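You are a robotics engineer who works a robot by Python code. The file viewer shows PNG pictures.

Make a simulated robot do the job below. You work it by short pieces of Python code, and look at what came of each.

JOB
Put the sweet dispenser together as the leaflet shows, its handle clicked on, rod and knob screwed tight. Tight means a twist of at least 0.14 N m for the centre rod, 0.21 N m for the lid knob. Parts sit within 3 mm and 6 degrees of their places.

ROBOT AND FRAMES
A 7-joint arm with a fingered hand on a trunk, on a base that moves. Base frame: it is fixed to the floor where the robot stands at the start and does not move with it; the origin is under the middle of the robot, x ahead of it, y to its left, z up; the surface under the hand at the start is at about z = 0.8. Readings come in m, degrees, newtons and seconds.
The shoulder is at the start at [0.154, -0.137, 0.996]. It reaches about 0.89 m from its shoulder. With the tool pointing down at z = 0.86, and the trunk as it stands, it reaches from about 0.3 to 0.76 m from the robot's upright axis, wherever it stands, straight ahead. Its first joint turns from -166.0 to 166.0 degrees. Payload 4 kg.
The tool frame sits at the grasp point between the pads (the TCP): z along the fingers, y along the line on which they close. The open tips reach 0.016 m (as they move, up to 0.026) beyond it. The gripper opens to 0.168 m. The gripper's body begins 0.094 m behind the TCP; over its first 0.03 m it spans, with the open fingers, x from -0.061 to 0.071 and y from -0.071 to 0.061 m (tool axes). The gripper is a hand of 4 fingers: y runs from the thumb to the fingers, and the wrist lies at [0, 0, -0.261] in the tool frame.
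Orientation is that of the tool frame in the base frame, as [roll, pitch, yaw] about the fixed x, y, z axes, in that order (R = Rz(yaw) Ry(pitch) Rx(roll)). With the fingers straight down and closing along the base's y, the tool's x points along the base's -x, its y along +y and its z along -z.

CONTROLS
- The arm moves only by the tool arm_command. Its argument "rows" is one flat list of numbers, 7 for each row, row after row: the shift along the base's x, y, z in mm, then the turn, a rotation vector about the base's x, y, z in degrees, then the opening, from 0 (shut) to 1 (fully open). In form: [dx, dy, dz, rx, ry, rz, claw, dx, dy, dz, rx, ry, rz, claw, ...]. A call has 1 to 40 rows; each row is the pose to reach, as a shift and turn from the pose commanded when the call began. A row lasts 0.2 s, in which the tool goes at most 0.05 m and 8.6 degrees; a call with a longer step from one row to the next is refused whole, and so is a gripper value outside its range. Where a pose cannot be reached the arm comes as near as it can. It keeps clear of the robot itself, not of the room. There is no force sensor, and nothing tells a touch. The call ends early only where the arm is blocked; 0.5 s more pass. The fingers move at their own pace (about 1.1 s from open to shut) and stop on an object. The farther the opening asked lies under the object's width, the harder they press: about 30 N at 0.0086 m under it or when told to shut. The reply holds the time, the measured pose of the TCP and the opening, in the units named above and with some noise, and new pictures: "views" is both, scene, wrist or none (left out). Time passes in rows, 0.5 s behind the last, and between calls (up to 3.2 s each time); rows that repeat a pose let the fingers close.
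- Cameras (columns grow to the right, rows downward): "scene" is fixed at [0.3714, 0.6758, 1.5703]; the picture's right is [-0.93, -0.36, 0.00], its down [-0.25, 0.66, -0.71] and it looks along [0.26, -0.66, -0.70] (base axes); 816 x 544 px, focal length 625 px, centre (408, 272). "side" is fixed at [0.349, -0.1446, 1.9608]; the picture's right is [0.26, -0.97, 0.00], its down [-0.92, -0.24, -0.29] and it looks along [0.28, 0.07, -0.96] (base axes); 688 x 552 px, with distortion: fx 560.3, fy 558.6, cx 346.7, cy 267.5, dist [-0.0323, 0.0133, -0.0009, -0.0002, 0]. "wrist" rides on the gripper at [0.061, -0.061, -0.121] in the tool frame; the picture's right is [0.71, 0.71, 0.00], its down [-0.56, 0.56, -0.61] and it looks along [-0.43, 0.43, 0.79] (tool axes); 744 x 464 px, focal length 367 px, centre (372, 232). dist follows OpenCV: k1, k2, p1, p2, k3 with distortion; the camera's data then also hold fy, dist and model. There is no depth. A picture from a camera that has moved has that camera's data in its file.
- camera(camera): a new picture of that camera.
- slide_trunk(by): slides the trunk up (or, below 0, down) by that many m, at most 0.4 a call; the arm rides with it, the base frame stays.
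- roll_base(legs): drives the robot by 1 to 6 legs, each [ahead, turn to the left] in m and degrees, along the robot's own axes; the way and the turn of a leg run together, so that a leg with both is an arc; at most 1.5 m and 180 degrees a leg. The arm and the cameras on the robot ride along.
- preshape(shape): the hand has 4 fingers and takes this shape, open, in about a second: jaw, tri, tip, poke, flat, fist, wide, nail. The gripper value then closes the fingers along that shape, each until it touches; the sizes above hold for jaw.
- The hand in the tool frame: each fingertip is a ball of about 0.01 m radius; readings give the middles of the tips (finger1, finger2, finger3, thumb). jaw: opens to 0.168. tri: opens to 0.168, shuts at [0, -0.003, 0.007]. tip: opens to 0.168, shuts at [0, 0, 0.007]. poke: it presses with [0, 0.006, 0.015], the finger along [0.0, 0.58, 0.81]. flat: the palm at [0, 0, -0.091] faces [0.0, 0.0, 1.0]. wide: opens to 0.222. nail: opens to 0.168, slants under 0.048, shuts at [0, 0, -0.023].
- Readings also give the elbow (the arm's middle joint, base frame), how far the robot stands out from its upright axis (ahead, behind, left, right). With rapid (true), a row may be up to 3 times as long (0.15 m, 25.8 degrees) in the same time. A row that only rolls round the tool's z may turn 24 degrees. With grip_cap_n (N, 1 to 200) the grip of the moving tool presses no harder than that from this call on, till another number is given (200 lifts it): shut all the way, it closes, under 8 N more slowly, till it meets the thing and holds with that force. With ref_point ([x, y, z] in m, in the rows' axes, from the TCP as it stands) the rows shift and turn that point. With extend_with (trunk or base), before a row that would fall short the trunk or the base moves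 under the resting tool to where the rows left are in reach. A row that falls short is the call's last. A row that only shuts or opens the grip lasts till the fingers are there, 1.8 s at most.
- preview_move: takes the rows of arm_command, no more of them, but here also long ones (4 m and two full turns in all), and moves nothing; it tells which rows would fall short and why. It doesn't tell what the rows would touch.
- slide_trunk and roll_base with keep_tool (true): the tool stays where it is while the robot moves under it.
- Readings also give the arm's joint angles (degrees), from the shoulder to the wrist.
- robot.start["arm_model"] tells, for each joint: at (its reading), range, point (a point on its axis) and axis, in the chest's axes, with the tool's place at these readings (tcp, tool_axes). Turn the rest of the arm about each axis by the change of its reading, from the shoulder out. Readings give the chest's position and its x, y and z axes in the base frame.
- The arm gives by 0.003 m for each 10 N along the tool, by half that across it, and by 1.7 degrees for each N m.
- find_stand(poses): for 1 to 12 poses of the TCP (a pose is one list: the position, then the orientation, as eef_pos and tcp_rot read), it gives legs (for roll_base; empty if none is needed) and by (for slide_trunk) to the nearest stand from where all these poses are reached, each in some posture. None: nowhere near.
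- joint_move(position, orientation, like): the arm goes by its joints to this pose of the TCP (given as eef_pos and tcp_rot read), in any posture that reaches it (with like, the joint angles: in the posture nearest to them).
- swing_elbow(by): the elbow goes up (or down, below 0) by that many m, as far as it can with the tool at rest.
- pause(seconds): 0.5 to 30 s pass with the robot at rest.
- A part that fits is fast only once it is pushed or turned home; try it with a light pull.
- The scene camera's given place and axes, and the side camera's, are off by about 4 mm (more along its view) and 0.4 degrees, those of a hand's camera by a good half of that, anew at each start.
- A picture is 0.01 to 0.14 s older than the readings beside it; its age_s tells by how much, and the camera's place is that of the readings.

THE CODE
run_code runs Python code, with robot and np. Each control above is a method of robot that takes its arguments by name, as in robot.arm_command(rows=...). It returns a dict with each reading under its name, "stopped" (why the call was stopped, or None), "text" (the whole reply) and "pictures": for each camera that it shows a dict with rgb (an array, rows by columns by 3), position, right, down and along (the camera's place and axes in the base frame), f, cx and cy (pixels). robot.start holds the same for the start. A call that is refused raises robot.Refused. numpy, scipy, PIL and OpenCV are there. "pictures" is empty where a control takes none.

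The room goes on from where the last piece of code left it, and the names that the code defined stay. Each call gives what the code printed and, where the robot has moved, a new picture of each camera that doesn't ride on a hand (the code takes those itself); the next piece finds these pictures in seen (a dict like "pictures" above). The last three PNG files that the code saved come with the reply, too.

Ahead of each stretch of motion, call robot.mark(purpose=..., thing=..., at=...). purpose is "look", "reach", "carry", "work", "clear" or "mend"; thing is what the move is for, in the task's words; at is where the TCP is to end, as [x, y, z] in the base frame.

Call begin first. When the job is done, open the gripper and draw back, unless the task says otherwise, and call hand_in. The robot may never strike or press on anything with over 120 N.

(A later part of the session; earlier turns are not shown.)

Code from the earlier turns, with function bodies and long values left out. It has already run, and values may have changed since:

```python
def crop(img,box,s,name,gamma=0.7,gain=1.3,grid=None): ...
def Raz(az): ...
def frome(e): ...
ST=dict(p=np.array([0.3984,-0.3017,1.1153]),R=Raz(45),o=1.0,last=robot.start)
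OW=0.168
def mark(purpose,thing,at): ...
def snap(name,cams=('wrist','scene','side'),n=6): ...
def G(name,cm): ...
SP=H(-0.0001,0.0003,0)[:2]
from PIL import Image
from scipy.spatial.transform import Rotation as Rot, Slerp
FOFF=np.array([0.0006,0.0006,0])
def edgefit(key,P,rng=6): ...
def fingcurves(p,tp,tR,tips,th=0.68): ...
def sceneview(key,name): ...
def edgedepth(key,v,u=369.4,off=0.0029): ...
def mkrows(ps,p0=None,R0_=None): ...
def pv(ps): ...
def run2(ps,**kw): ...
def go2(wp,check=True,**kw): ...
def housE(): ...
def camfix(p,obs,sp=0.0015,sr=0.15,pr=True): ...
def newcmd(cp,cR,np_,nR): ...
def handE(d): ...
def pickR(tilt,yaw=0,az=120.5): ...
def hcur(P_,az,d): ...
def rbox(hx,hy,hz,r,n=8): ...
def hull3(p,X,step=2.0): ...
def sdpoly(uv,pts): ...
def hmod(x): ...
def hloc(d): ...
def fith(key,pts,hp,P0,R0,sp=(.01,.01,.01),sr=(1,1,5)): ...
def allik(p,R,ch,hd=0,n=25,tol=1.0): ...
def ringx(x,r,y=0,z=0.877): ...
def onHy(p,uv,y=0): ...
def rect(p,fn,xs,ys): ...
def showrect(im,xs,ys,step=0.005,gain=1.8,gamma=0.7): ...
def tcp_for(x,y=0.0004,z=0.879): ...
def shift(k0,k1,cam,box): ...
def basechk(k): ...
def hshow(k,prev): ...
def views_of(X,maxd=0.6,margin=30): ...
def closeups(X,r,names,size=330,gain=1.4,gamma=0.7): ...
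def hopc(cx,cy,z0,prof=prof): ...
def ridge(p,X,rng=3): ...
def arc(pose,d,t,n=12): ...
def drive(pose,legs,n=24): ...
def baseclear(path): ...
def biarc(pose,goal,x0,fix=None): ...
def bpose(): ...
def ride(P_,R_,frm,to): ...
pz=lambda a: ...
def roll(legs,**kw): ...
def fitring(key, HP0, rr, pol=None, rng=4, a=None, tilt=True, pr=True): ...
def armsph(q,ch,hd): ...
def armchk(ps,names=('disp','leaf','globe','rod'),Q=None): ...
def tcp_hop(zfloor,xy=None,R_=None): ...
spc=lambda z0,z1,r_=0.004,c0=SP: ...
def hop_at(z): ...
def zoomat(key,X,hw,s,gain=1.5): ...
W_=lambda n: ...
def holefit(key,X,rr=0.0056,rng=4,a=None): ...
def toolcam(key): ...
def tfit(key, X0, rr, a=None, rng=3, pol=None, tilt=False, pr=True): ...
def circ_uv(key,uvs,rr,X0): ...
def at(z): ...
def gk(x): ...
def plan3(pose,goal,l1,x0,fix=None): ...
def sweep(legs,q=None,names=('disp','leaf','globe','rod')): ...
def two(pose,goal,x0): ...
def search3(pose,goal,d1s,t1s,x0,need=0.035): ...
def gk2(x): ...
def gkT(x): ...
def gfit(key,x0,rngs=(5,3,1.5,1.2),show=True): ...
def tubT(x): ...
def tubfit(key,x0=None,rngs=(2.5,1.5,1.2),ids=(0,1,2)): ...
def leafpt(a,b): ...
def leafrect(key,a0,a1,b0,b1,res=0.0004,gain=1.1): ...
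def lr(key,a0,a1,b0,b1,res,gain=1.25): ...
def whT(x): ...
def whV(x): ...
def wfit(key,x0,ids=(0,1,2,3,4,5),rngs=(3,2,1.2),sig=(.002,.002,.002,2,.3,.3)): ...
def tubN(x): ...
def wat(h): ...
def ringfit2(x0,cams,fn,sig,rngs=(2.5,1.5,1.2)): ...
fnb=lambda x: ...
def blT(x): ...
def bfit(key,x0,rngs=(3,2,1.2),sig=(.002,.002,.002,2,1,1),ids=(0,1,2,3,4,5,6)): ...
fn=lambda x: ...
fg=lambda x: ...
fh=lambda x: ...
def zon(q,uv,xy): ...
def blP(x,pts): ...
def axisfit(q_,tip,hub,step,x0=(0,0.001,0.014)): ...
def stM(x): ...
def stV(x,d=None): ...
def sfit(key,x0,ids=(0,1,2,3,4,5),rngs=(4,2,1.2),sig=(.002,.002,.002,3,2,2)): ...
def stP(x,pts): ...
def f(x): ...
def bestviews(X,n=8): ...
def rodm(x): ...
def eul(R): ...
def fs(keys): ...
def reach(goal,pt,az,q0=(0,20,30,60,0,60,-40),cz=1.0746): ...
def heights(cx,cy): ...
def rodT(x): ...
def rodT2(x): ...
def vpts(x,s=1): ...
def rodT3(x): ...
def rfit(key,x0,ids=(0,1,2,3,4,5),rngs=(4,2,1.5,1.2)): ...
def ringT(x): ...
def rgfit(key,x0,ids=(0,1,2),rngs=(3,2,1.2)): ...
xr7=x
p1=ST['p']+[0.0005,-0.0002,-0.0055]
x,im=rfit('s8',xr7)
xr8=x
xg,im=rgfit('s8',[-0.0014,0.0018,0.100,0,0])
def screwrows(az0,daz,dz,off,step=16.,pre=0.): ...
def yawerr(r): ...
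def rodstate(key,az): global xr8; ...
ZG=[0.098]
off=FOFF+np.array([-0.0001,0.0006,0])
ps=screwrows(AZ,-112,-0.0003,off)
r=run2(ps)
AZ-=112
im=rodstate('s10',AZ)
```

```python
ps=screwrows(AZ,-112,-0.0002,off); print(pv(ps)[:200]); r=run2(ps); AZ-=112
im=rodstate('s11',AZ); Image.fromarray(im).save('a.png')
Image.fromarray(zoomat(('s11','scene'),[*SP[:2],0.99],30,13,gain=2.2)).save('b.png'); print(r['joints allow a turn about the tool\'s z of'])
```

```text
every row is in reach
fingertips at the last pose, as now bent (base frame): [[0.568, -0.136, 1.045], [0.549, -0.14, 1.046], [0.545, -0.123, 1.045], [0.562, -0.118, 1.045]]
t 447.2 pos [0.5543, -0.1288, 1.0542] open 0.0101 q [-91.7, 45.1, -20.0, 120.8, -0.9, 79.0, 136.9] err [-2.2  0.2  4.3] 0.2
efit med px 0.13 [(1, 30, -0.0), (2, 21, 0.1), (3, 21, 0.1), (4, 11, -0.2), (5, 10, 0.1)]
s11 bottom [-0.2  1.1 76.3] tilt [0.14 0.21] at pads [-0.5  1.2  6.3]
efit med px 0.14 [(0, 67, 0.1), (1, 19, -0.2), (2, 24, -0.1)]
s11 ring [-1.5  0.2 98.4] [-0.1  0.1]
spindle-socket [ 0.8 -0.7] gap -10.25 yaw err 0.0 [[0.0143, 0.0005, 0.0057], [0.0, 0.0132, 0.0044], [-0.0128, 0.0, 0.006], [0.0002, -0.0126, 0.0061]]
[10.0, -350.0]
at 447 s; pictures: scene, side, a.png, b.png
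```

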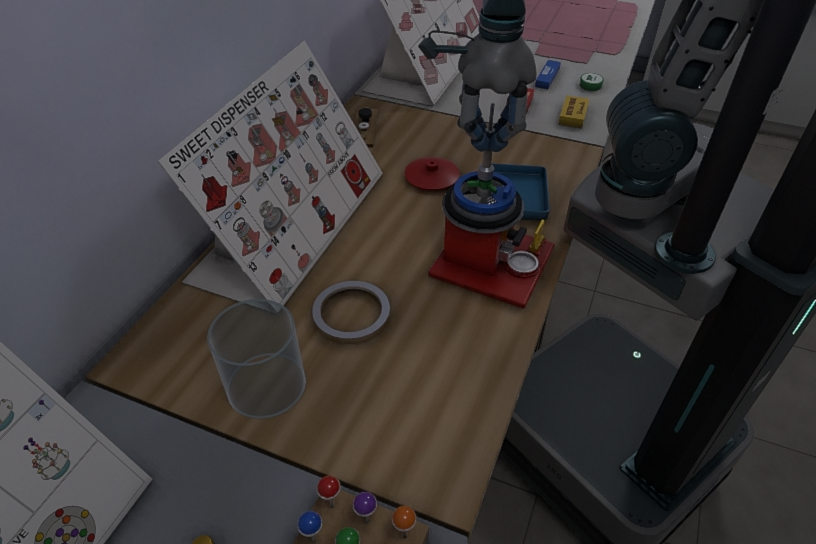

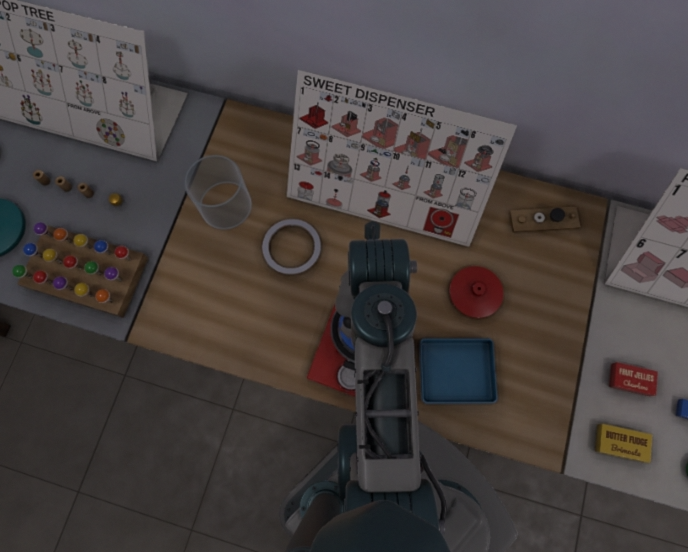

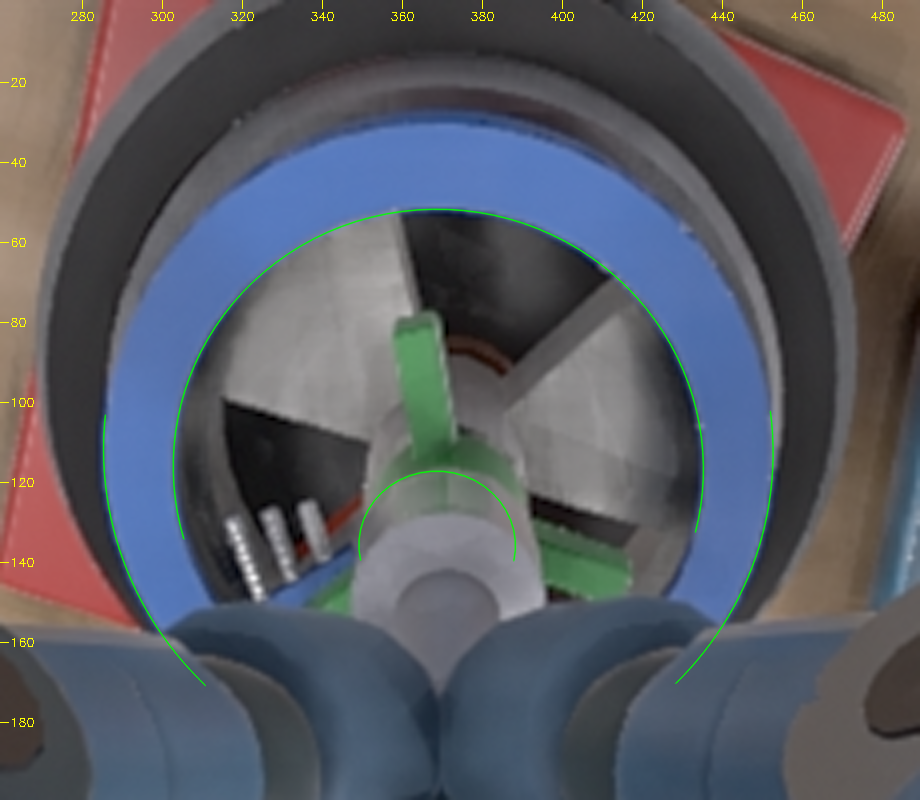

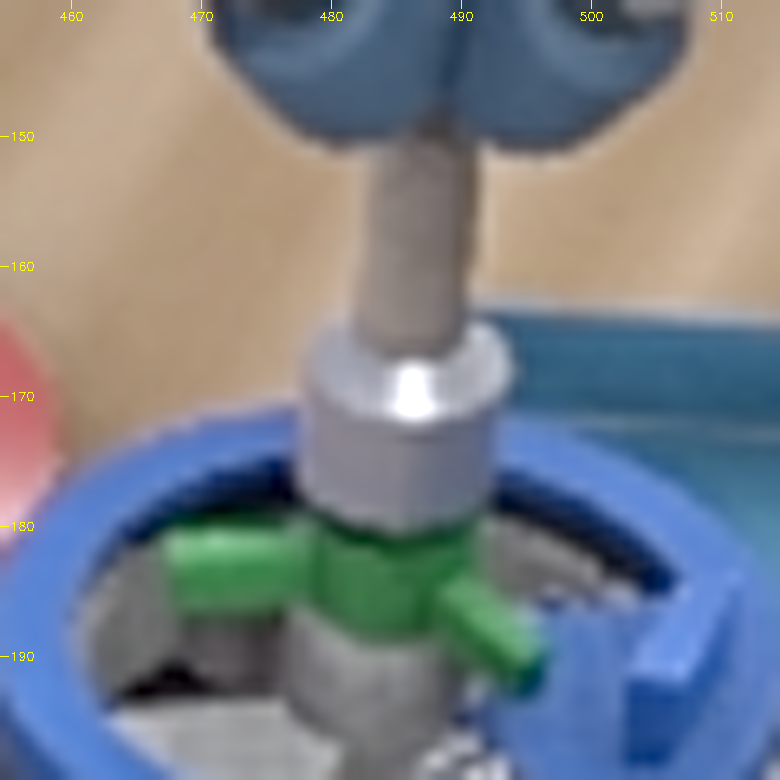

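```python
def regrip(az0,daz,off,wopen,lift=0.0,step=22.):
    ax=ST['p']+ST['R']@off+[0,0,lift]; n=int(np.ceil(abs(daz)/step)); o=wopen/OW
    ps=[(ax-ST['R']@off,ST['R'],o)]*2
    for k in range(1,n+1):
        R_=Raz(az0+daz*k/n); ps.append((ax-R_@off,R_,o))
    return ps
ps=regrip(AZ,320,off,0.036,lift=0.0025); print(pv(ps)[:60])
r=run2(ps); AZ+=320
snap('s12',cams=('wrist',)); x,im=rfit('s12',[0,0.001,0.075,0,0]); Image.fromarray(im).save('a.png'); print(r['joints allow a turn about the tool\'s z of'])
```

```text
every row is in reach
fingertips at the last pose, as now be
t 451.4 pos [0.5573, -0.1299, 1.0536] open 0.0377 q [-42.3, -39.6, -21.0, 121.6, 0.0, 79.4, -148.8] err [ 0.1 -0.5  1.2] 0.22
efit med px 0.24 [(0, 16, 0.2), (1, 36, -0.1), (2, 19, -0.1), (3, 14, 0.5), (4, 19, -0.1), (5, 8, 0.2)]
s12 bottom [-1.7  1.5 75.8] tilt [ 0.18 -0.13] at pads [-1.6  1.7  5.8]
[330.0, -30.0]
at 451 s; pictures: scene, side, a.png
```

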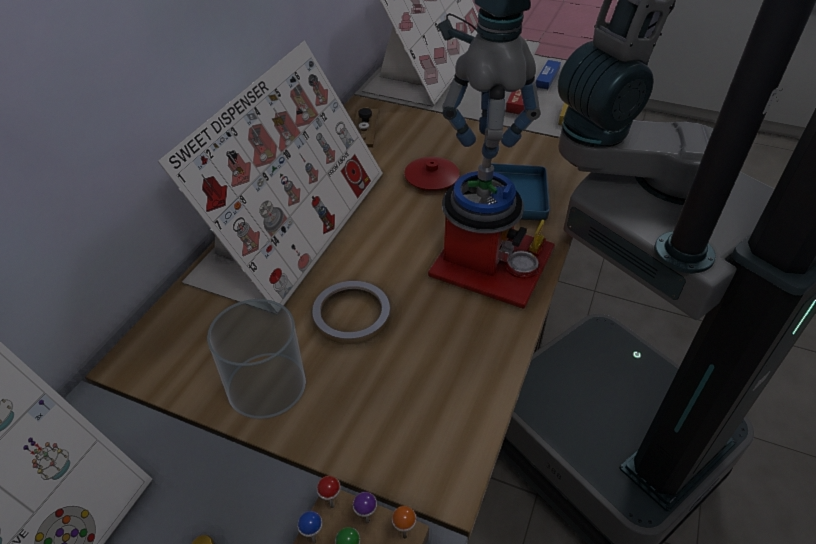

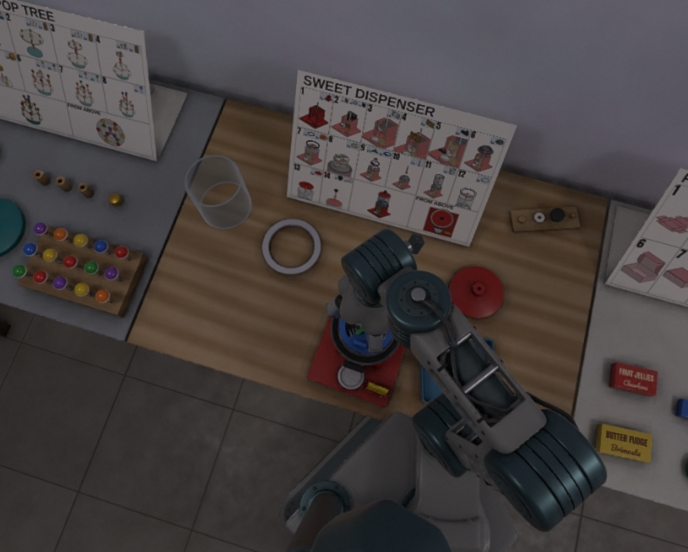

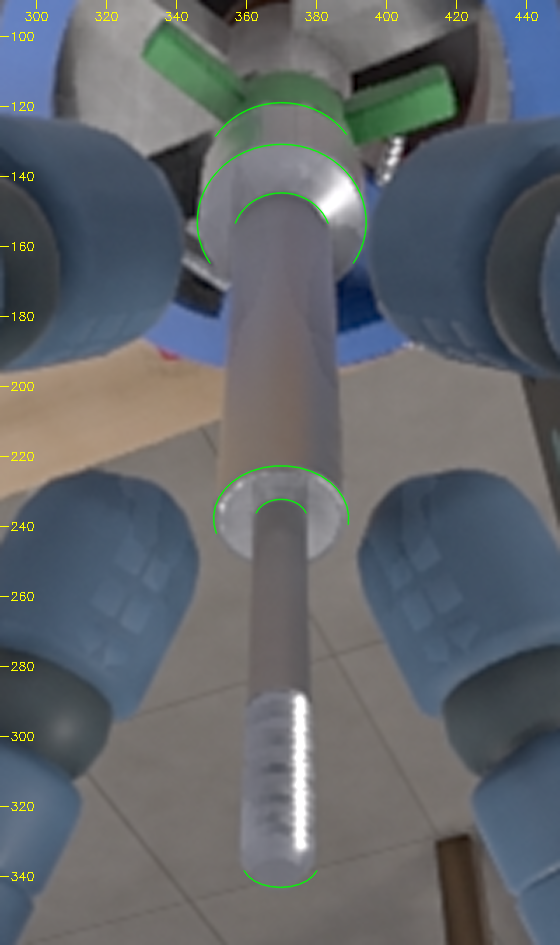

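```python
d=ST['R']@np.array([-0.0010,0.0004,0]); p1=ST['p']+d
r=run2([(p1,ST['R'],0.02/OW),(p1,ST['R'],0.0)]+[(p1,ST['R'],0.0)])
snap('s13',cams=('wrist',)); y0=yawerr(r); print(y0,r['fingertips'])
ps=screwrows(AZ,-160,-0.0007,off); r=run2(ps); AZ-=160
ZG[0]=0.097
im=rodstate('s14',AZ)
Image.fromarray(np.hstack([crop(G(k,'wrist')['rgb'],(335,100,410,190),8,None,grid=10) for k in ('s13','s14')])).save('a.png')
```

```text
t 453.3 pos [0.556, -0.1288, 1.0534] open 0.0095 q [-42.4, -39.6, -21.1, 121.8, 0.0, 79.3, -148.6] err [-0.5 -0.2  1. ] 0.3
-0.3000000000000214 [[0.0132, 0.0, 0.0069], [-0.0008, 0.0135, 0.0063], [-0.013, 0.0004, 0.0058], [0.0008, -0.0131, 0.0061]]
t 455.8 pos [0.5544, -0.1285, 1.0527] open 0.0102 q [-68.0, 4.8, -26.8, 126.2, -0.2, 80.4, -7.1] err [-0.6  2.1  1. ] 0.22
efit med px 0.2 [(1, 29, -0.0), (2, 21, 0.1), (3, 21, -0.1), (4, 19, 0.1), (5, 8, 0.1)]
s14 bottom [-1.5  1.3 76. ] tilt [0.25 0.18] at pads [-1.7  1.6  6. ]
efit med px 0.12 [(0, 51, 0.1), (1, 23, -0.1), (2, 26, -0.0)]
s14 ring [ 1.2 -0.3 97.1] [0. 0.]
spindle-socket [ 0.8 -1. ] gap -11.26 yaw err -0.2 [[0.0132, 0.0, 0.0069], [0.0003, 0.0132, 0.006], [-0.013, 0.0004, 0.0058], [-0.0001, -0.0114, 0.006]]
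at 456 s; pictures: scene, side, a.png
```

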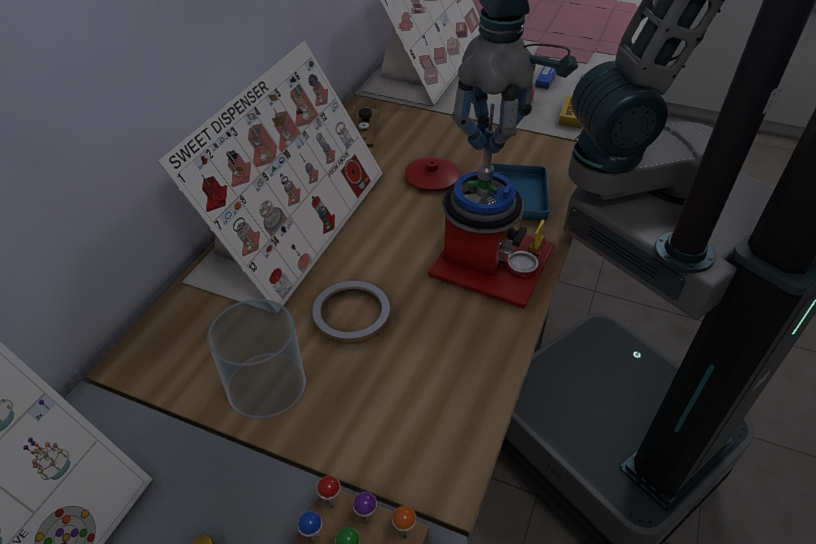

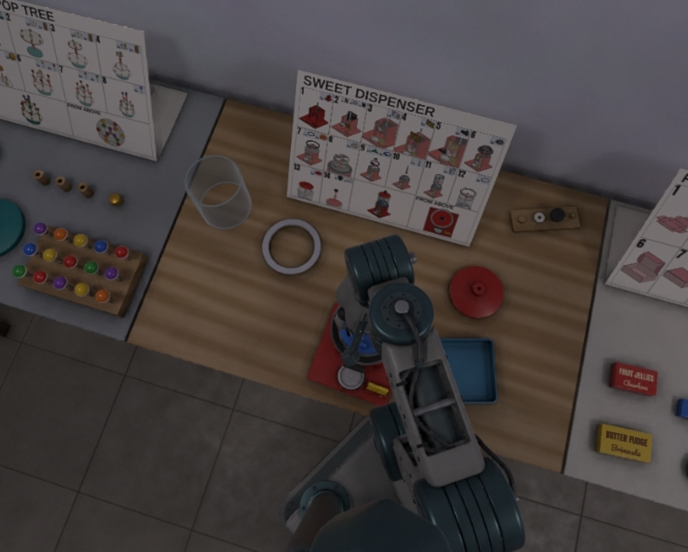

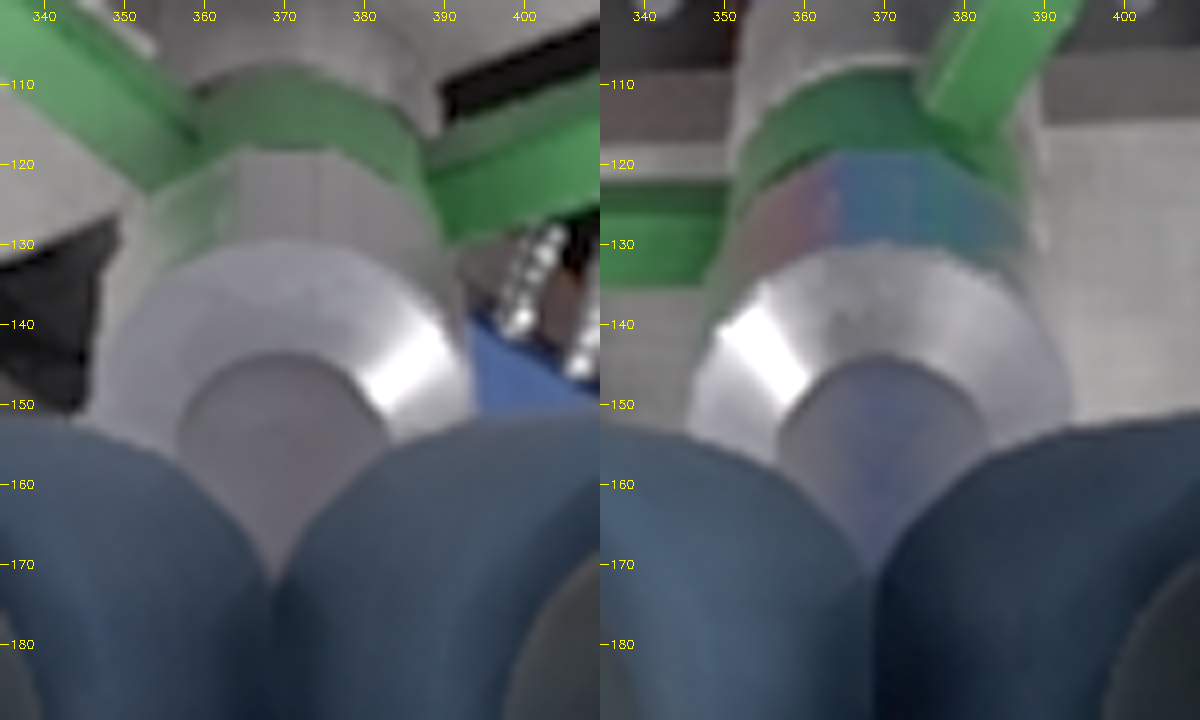

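```python
off=FOFF+np.array([-0.0006,0.0008,0])
ps=screwrows(AZ,-80,-0.0003,off); r=run2(ps); AZ-=80
im=rodstate('s15',AZ)
Image.fromarray(np.hstack([crop(G(k,'wrist')['rgb'],(335,100,410,190),8,None,grid=10) for k in ('s14','s15')])).save('a.png')
```

```text
t 457.3 pos [0.555, -0.1297, 1.0517] open 0.0103 q [-81.3, 27.2, -24.2, 124.3, 1.2, 79.7, 62.3] err [ 0.  -0.9  0.3] 0.32
efit med px 0.18 [(1, 24, 0.1), (2, 20, -0.1), (3, 21, -0.1), (4, 19, 0.1), (5, 5, 0.2)]
s15 bottom [-1.5  1.2 76.6] tilt [0.59 0.35] at pads [-1.9  1.9  6.6]
efit med px 0.13 [(0, 50, -0.0), (1, 23, 0.0), (2, 25, -0.0)]
s15 ring [-0.5 -1.9 96.7] [ 0.1 -0. ]
spindle-socket [ 1.2 -1.1] gap -12.27 yaw err -0.1 [[0.0132, 0.0, 0.0069], [0.0003, 0.0132, 0.006], [-0.013, 0.0004, 0.0058], [-0.0001, -0.0114, 0.006]]
at 457 s; pictures: scene, side, a.png
```

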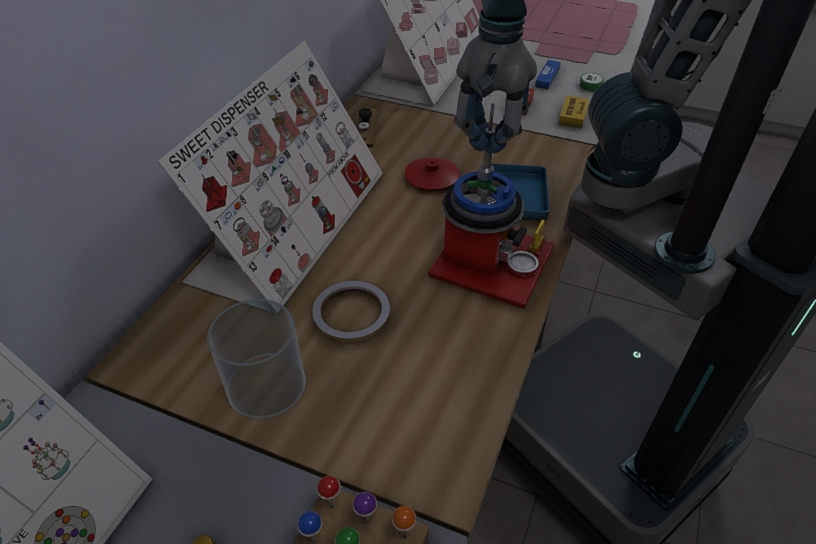

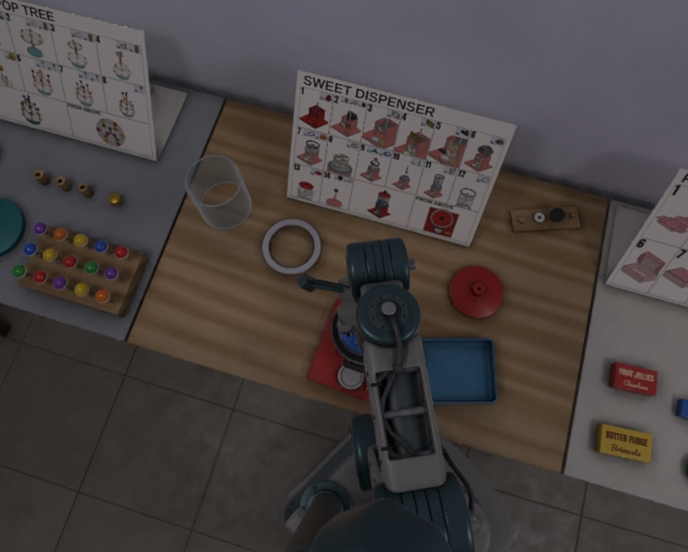

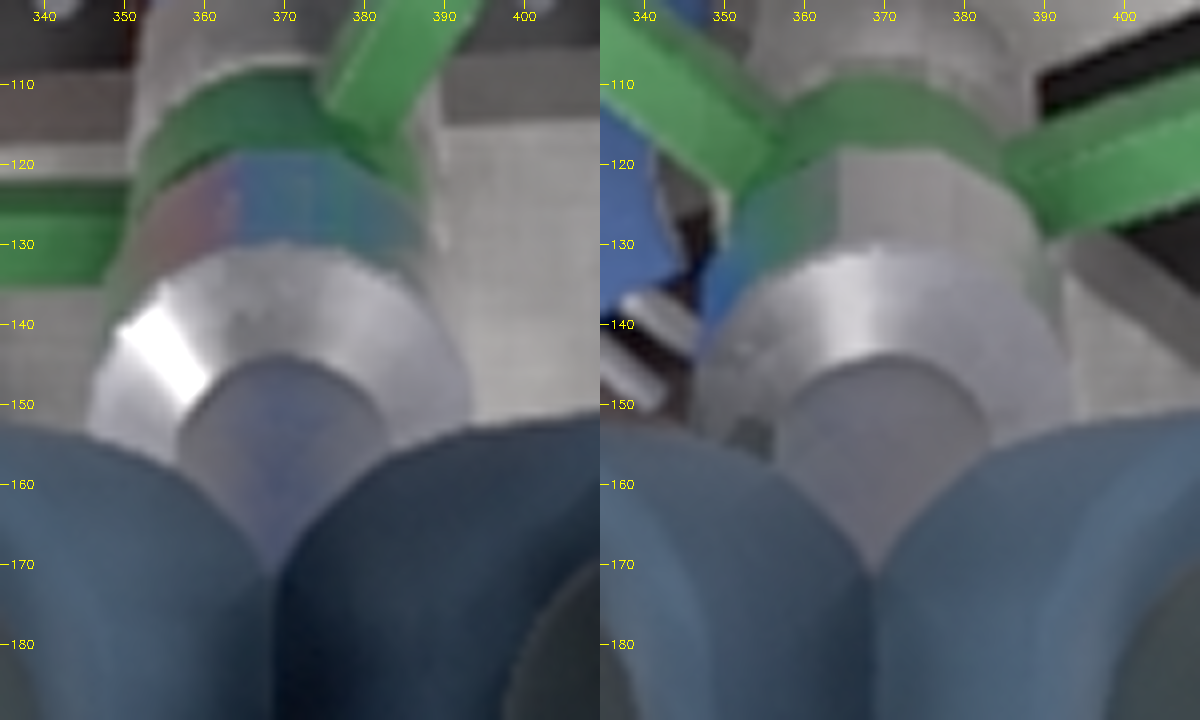

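```python
ps=screwrows(AZ,-85,-0.0003,off); r=run2(ps); AZ-=85
im=rodstate('s16',AZ)
Image.fromarray(np.hstack([crop(G(k,'wrist')['rgb'],(335,100,410,190),8,None,grid=10) for k in ('s15','s16')])).save('a.png')
Image.fromarray(zoomat(('s16','scene'),[*SP[:2],0.99],30,13,gain=2.2)).save('b.png'); print(r['joints allow a turn about the tool\'s z of'])
```

```text
t 458.9 pos [0.5556, -0.1284, 1.053] open 0.0103 q [-92.3, 45.7, -19.3, 120.6, -0.5, 78.8, 141.4] err [-1.2  0.2  1.9] 0.22
efit med px 0.13 [(1, 32, -0.1), (2, 21, 0.1), (3, 21, 0.0), (4, 12, -0.1), (5, 10, -0.1)]
s16 bottom [-1.   1.1 76.1] tilt [0.48 0.54] at pads [-1.7  1.7  6.1]
efit med px 0.13 [(0, 67, 0.1), (1, 18, -0.1), (2, 21, -0.1)]
s16 ring [-2.   0.4 96.6] [-0.  0.]
spindle-socket [ 1.  -0.8] gap -11.86 yaw err 0.0 [[0.0132, 0.0, 0.0069], [0.0003, 0.0132, 0.006], [-0.013, 0.0004, 0.0058], [-0.0001, -0.0114, 0.006]]
[0.0, -350.0]
at 459 s; pictures: scene, side, a.png, b.png
```

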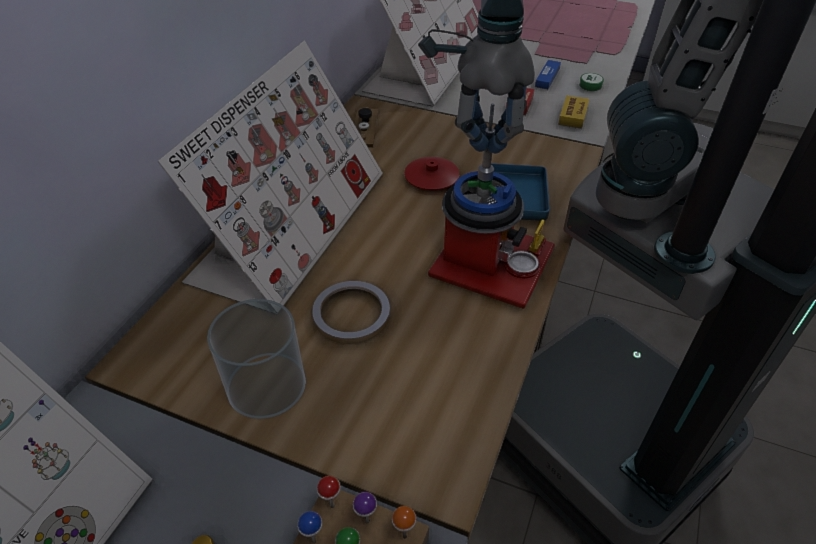

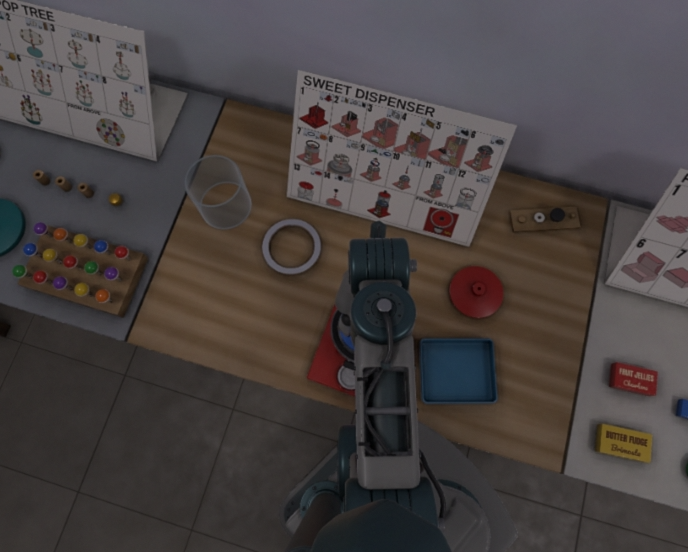

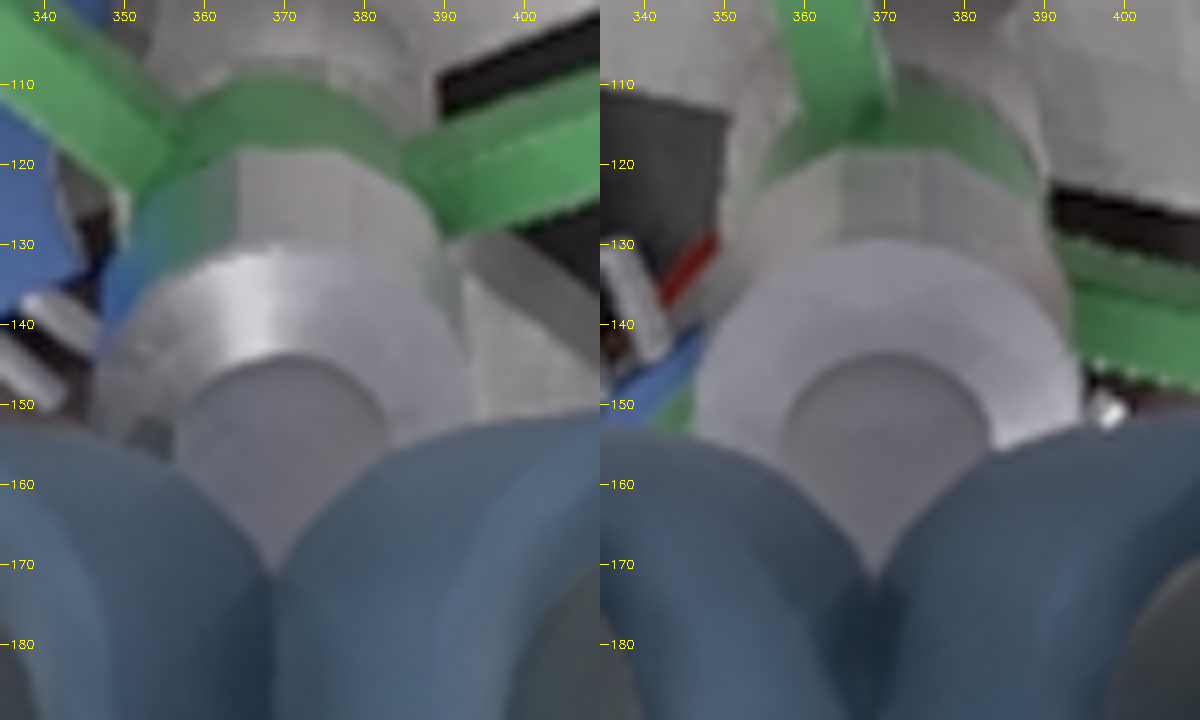

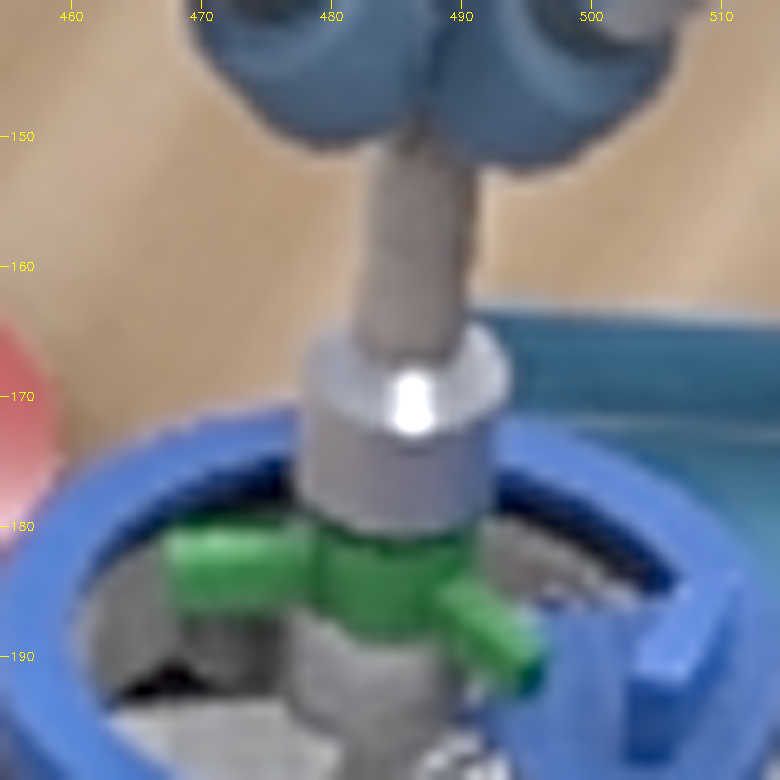

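```python
ps=regrip(AZ,325,off,0.034,lift=0.0); pl,Rl,_=ps[-1]; ps+=[(pl,Rl,0.0)]*2
r=run2(ps); AZ+=325
snap('s17',cams=('wrist',)); y0=yawerr(r); print(y0,r['fingertips'])
ps=screwrows(AZ,-80,-0.0004,off); r=run2(ps); AZ-=80
im=rodstate('s18',AZ)
Image.fromarray(np.hstack([crop(G(k,'wrist')['rgb'],(335,100,410,190),8,None,grid=10) for k in ('s17','s18')])).save('a.png')
```

```text
t 464.9 pos [0.5565, -0.1285, 1.0505] open 0.007 q [-42.6, -39.2, -20.8, 121.9, 0.1, 79.1, -148.9] err [-0.9  0.7 -0.6] 0.3
-0.200174279077405 [[0.0135, 0.0001, 0.0068], [0.0008, 0.0152, 0.0066], [-0.013, 0.0004, 0.0058], [-0.0001, -0.0114, 0.006]]
t 466.4 pos [0.5561, -0.1308, 1.0514] open 0.0072 q [-54.2, -18.8, -25.1, 125.4, -1.8, 79.9, -76.3] err [-0.6  0.1  0.7] 0.44
efit med px 0.17 [(1, 29, -0.2), (2, 20, 0.1), (3, 21, -0.1), (4, 17, 0.1), (5, 6, 0.2)]
s18 bottom [-1.8  2.  76.1] tilt [0.8  0.35] at pads [-2.2  3.   6.1]
efit med px 0.13 [(0, 43, -0.0), (1, 21, 0.0), (2, 20, 0.0)]
s18 ring [-0.   2.6 95.5] [ 0. -0.]
spindle-socket [ 0.8 -1.2] gap -12.98 yaw err 0.3 [[0.0135, 0.0001, 0.0068], [0.0004, 0.0141, 0.0069], [-0.013, 0.0004, 0.0058], [0.001, -0.0112, 0.0061]]
at 466 s; pictures: scene, side, a.png
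```

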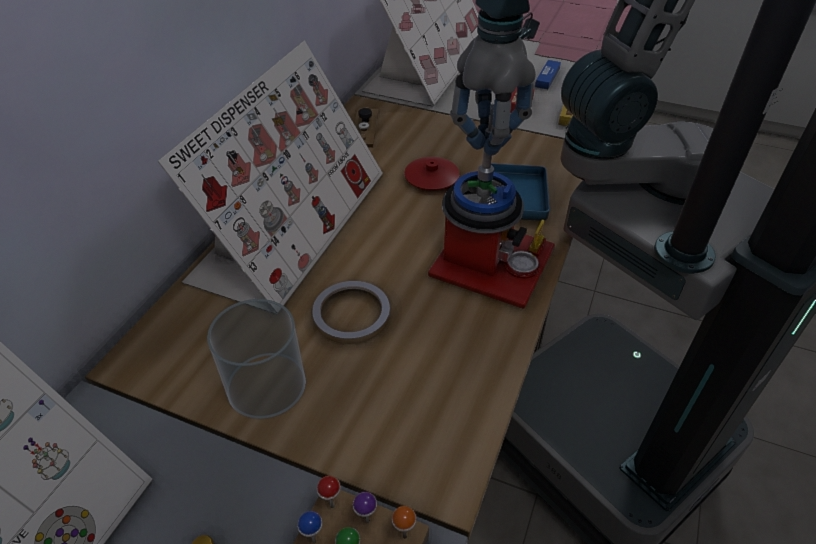

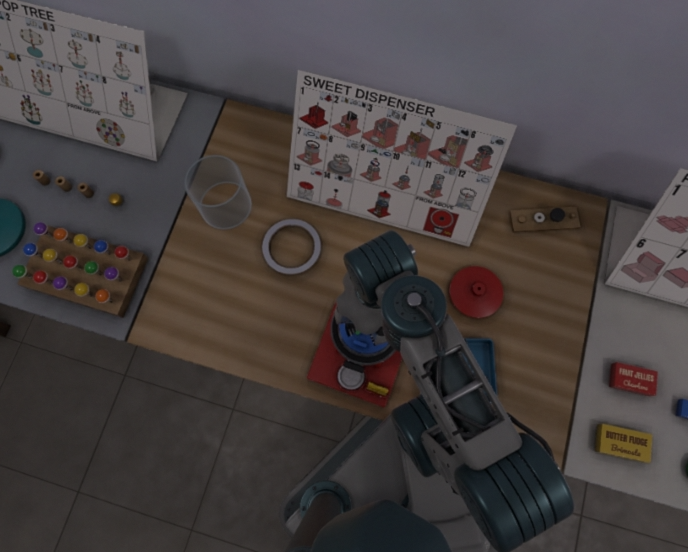

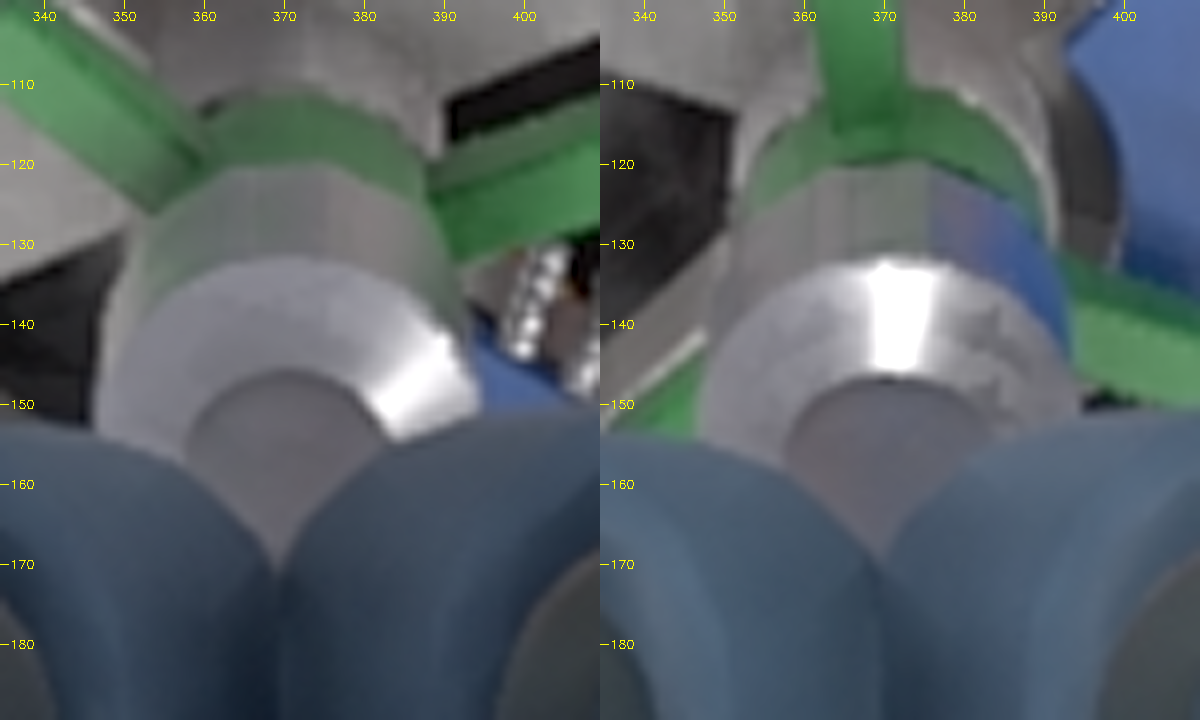

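```python
ims=[crop(G(k,'scene')['rgb'],(420,160,570,320),4,None,gain=2.0,grid=20) for k in ('ref9','s18')]
Image.fromarray(np.hstack(ims)).save('a.png')
ims=[crop(G(k,'side')['rgb'],(295,290,425,420),4.6,None,gain=1.8,grid=20) for k in ('ref9','s18')]
Image.fromarray(np.hstack(ims)).save('b.png')
ys=[]
for i in range(8):
    rr=robot.camera(camera='wrist'); 
    if 'tcp_rot' in rr: ys.append(yawerr(rr))
print(ys, list(rr.keys()))
Image.fromarray(np.hstack([crop(G(k,'wrist')['rgb'],(250,0,490,380),2.4,None,grid=20) for k in ('s17','s18')])).save('c.png')
```

```text
[] ['stopped', 'text', 'taken', 'pictures']
at 466 s; pictures: a.png, b.png, c.png
```

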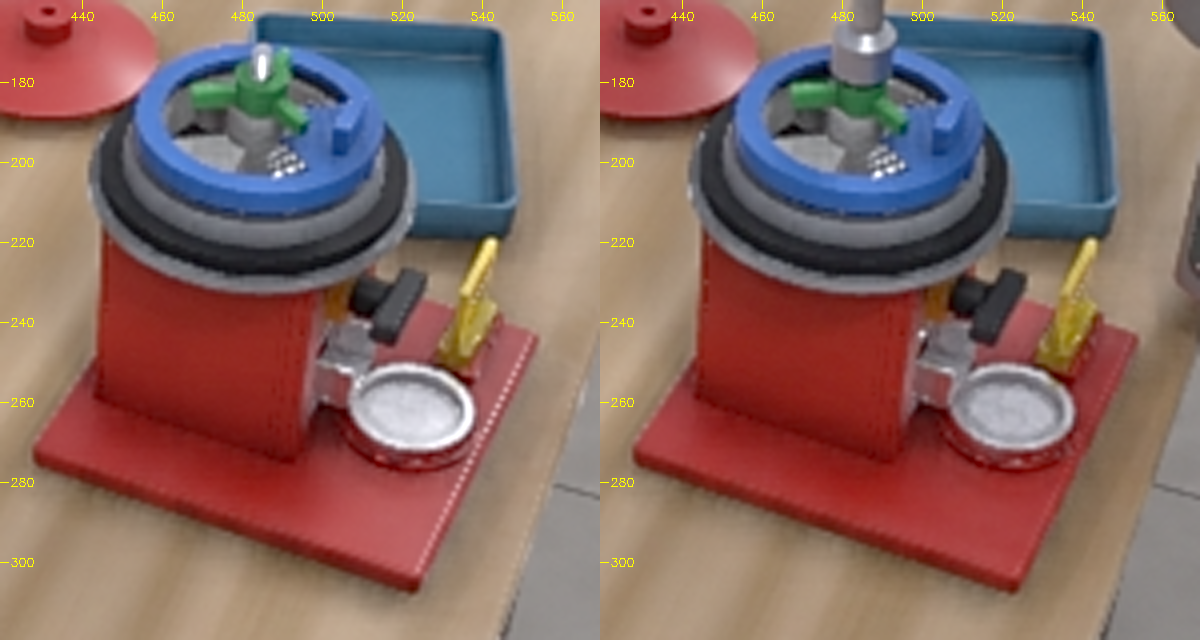

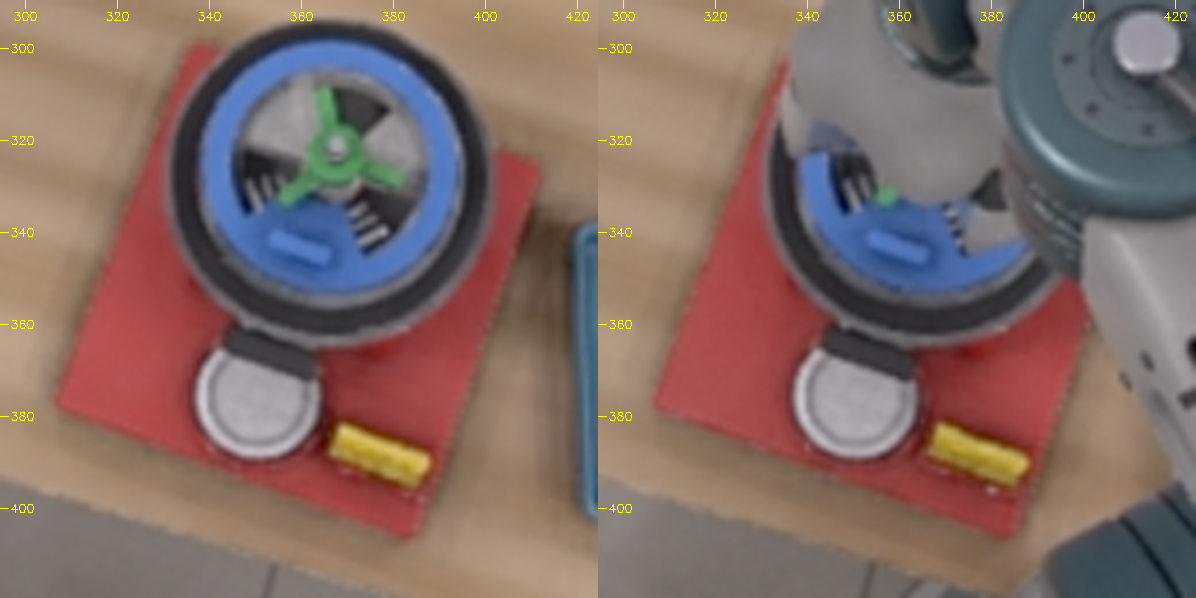

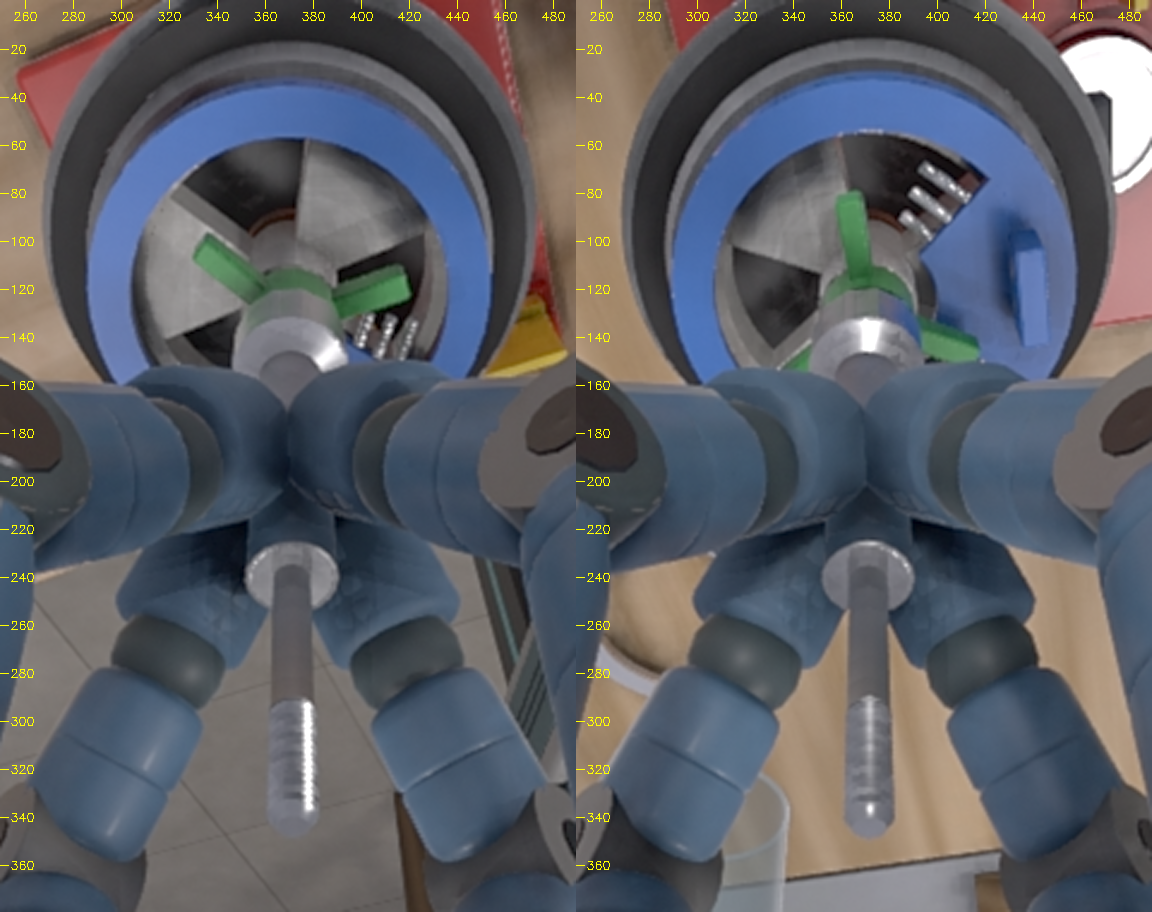

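```python
ps=screwrows(AZ,-45,-0.0001,off,step=12); r=run2(ps); AZ-=45
im=rodstate('s19',AZ)
Image.fromarray(np.hstack([crop(G(k,'wrist')['rgb'],(340,105,400,160),7,None,grid=10) for k in ('s17','s18','s19')])).save('a.png')
```

```text
t 467.8 pos [0.5553, -0.1324, 1.0506] open 0.0073 q [-62.1, -4.9, -26.4, 126.2, -1.4, 80.3, -36.9] err [-0.4 -1.3 -0. ] 0.49
efit med px 0.15 [(1, 24, -0.0), (2, 21, 0.0), (3, 21, -0.1), (4, 19, 0.1), (5, 6, 0.2)]
s19 bottom [-1.8  2.3 75.8] tilt [0.38 0.11] at pads [-2.   2.8  5.8]
efit med px 0.31 [(0, 43, 0.2), (1, 21, 0.1), (2, 21, -0.2)]
s19 ring [ 0.2  2.7 96. ] [ 0.2 -0.1]
spindle-socket [ 0.1 -0.2] gap -12.26 yaw err -0.4 [[0.0135, 0.0001, 0.0068], [0.0004, 0.0141, 0.0069], [-0.013, 0.0004, 0.0058], [0.001, -0.0112, 0.0061]]
at 468 s; pictures: scene, side, a.png
```

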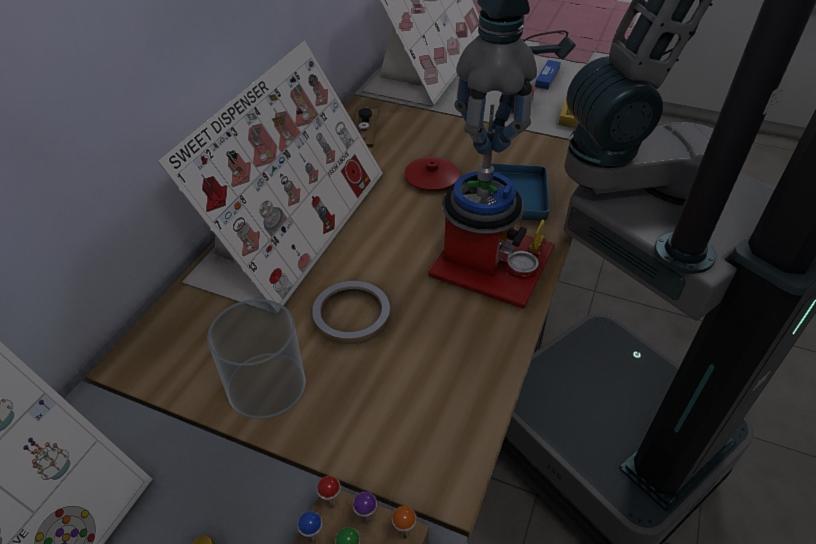

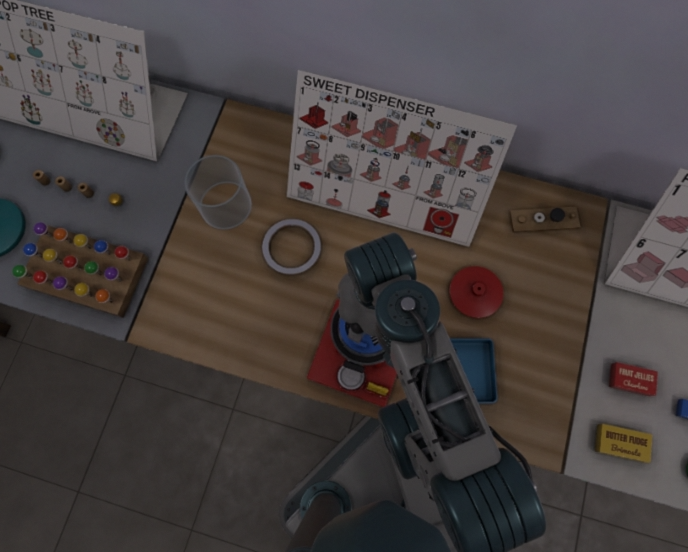

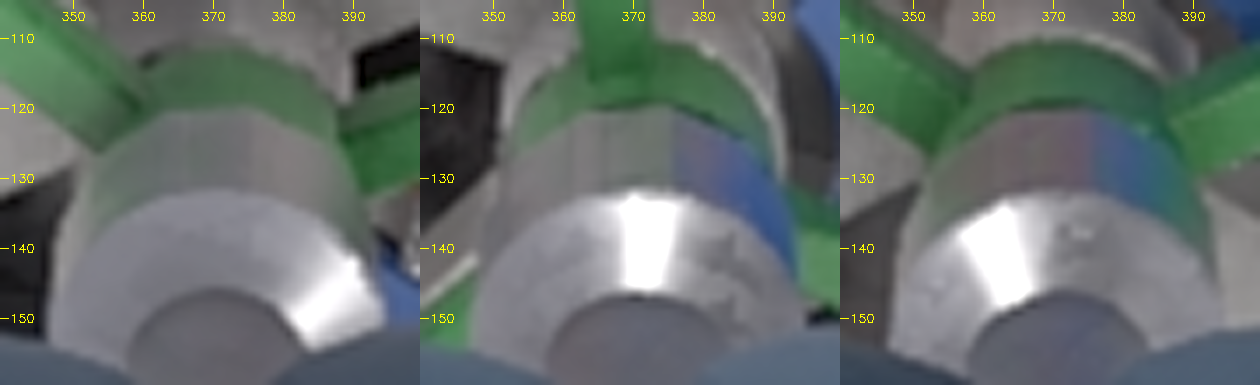

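```python
off=FOFF+np.array([-0.001,0.0013,0])
ps=screwrows(AZ,-105,-0.0004,off); r=run2(ps); AZ-=105
im=rodstate('s20',AZ)
Image.fromarray(np.hstack([crop(G(k,'wrist')['rgb'],(340,105,400,160),7,None,grid=10) for k in ('s18','s19','s20')])).save('a.png')
Image.fromarray(zoomat(('s20','scene'),[*SP[:2],0.99],30,13,gain=2.2)).save('b.png')
```

```text
t 469.9 pos [0.555, -0.128, 1.0509] open 0.0076 q [-79.6, 25.0, -24.5, 125.0, -0.2, 79.6, 54.2] err [-0.1  0.   0.7] 0.1
efit med px 0.16 [(1, 24, 0.0), (2, 20, -0.1), (3, 21, -0.1), (4, 17, 0.1), (5, 6, 0.2)]
s20 bottom [-1.8  2.5 75.8] tilt [0.27 0.23] at pads [-2.1  2.8  5.9]
efit med px 0.09 [(0, 47, -0.0), (1, 19, 0.0), (2, 23, -0.1)]
s20 ring [-0.5 -0.6 95. ] [ 0.1 -0. ]
spindle-socket [ 1.2 -1. ] gap -13.28 yaw err -0.1 [[0.0135, 0.0001, 0.0068], [0.0004, 0.0141, 0.0069], [-0.013, 0.0004, 0.0058], [-0.0003, -0.0124, 0.0064]]
at 470 s; pictures: scene, side, a.png, b.png
```

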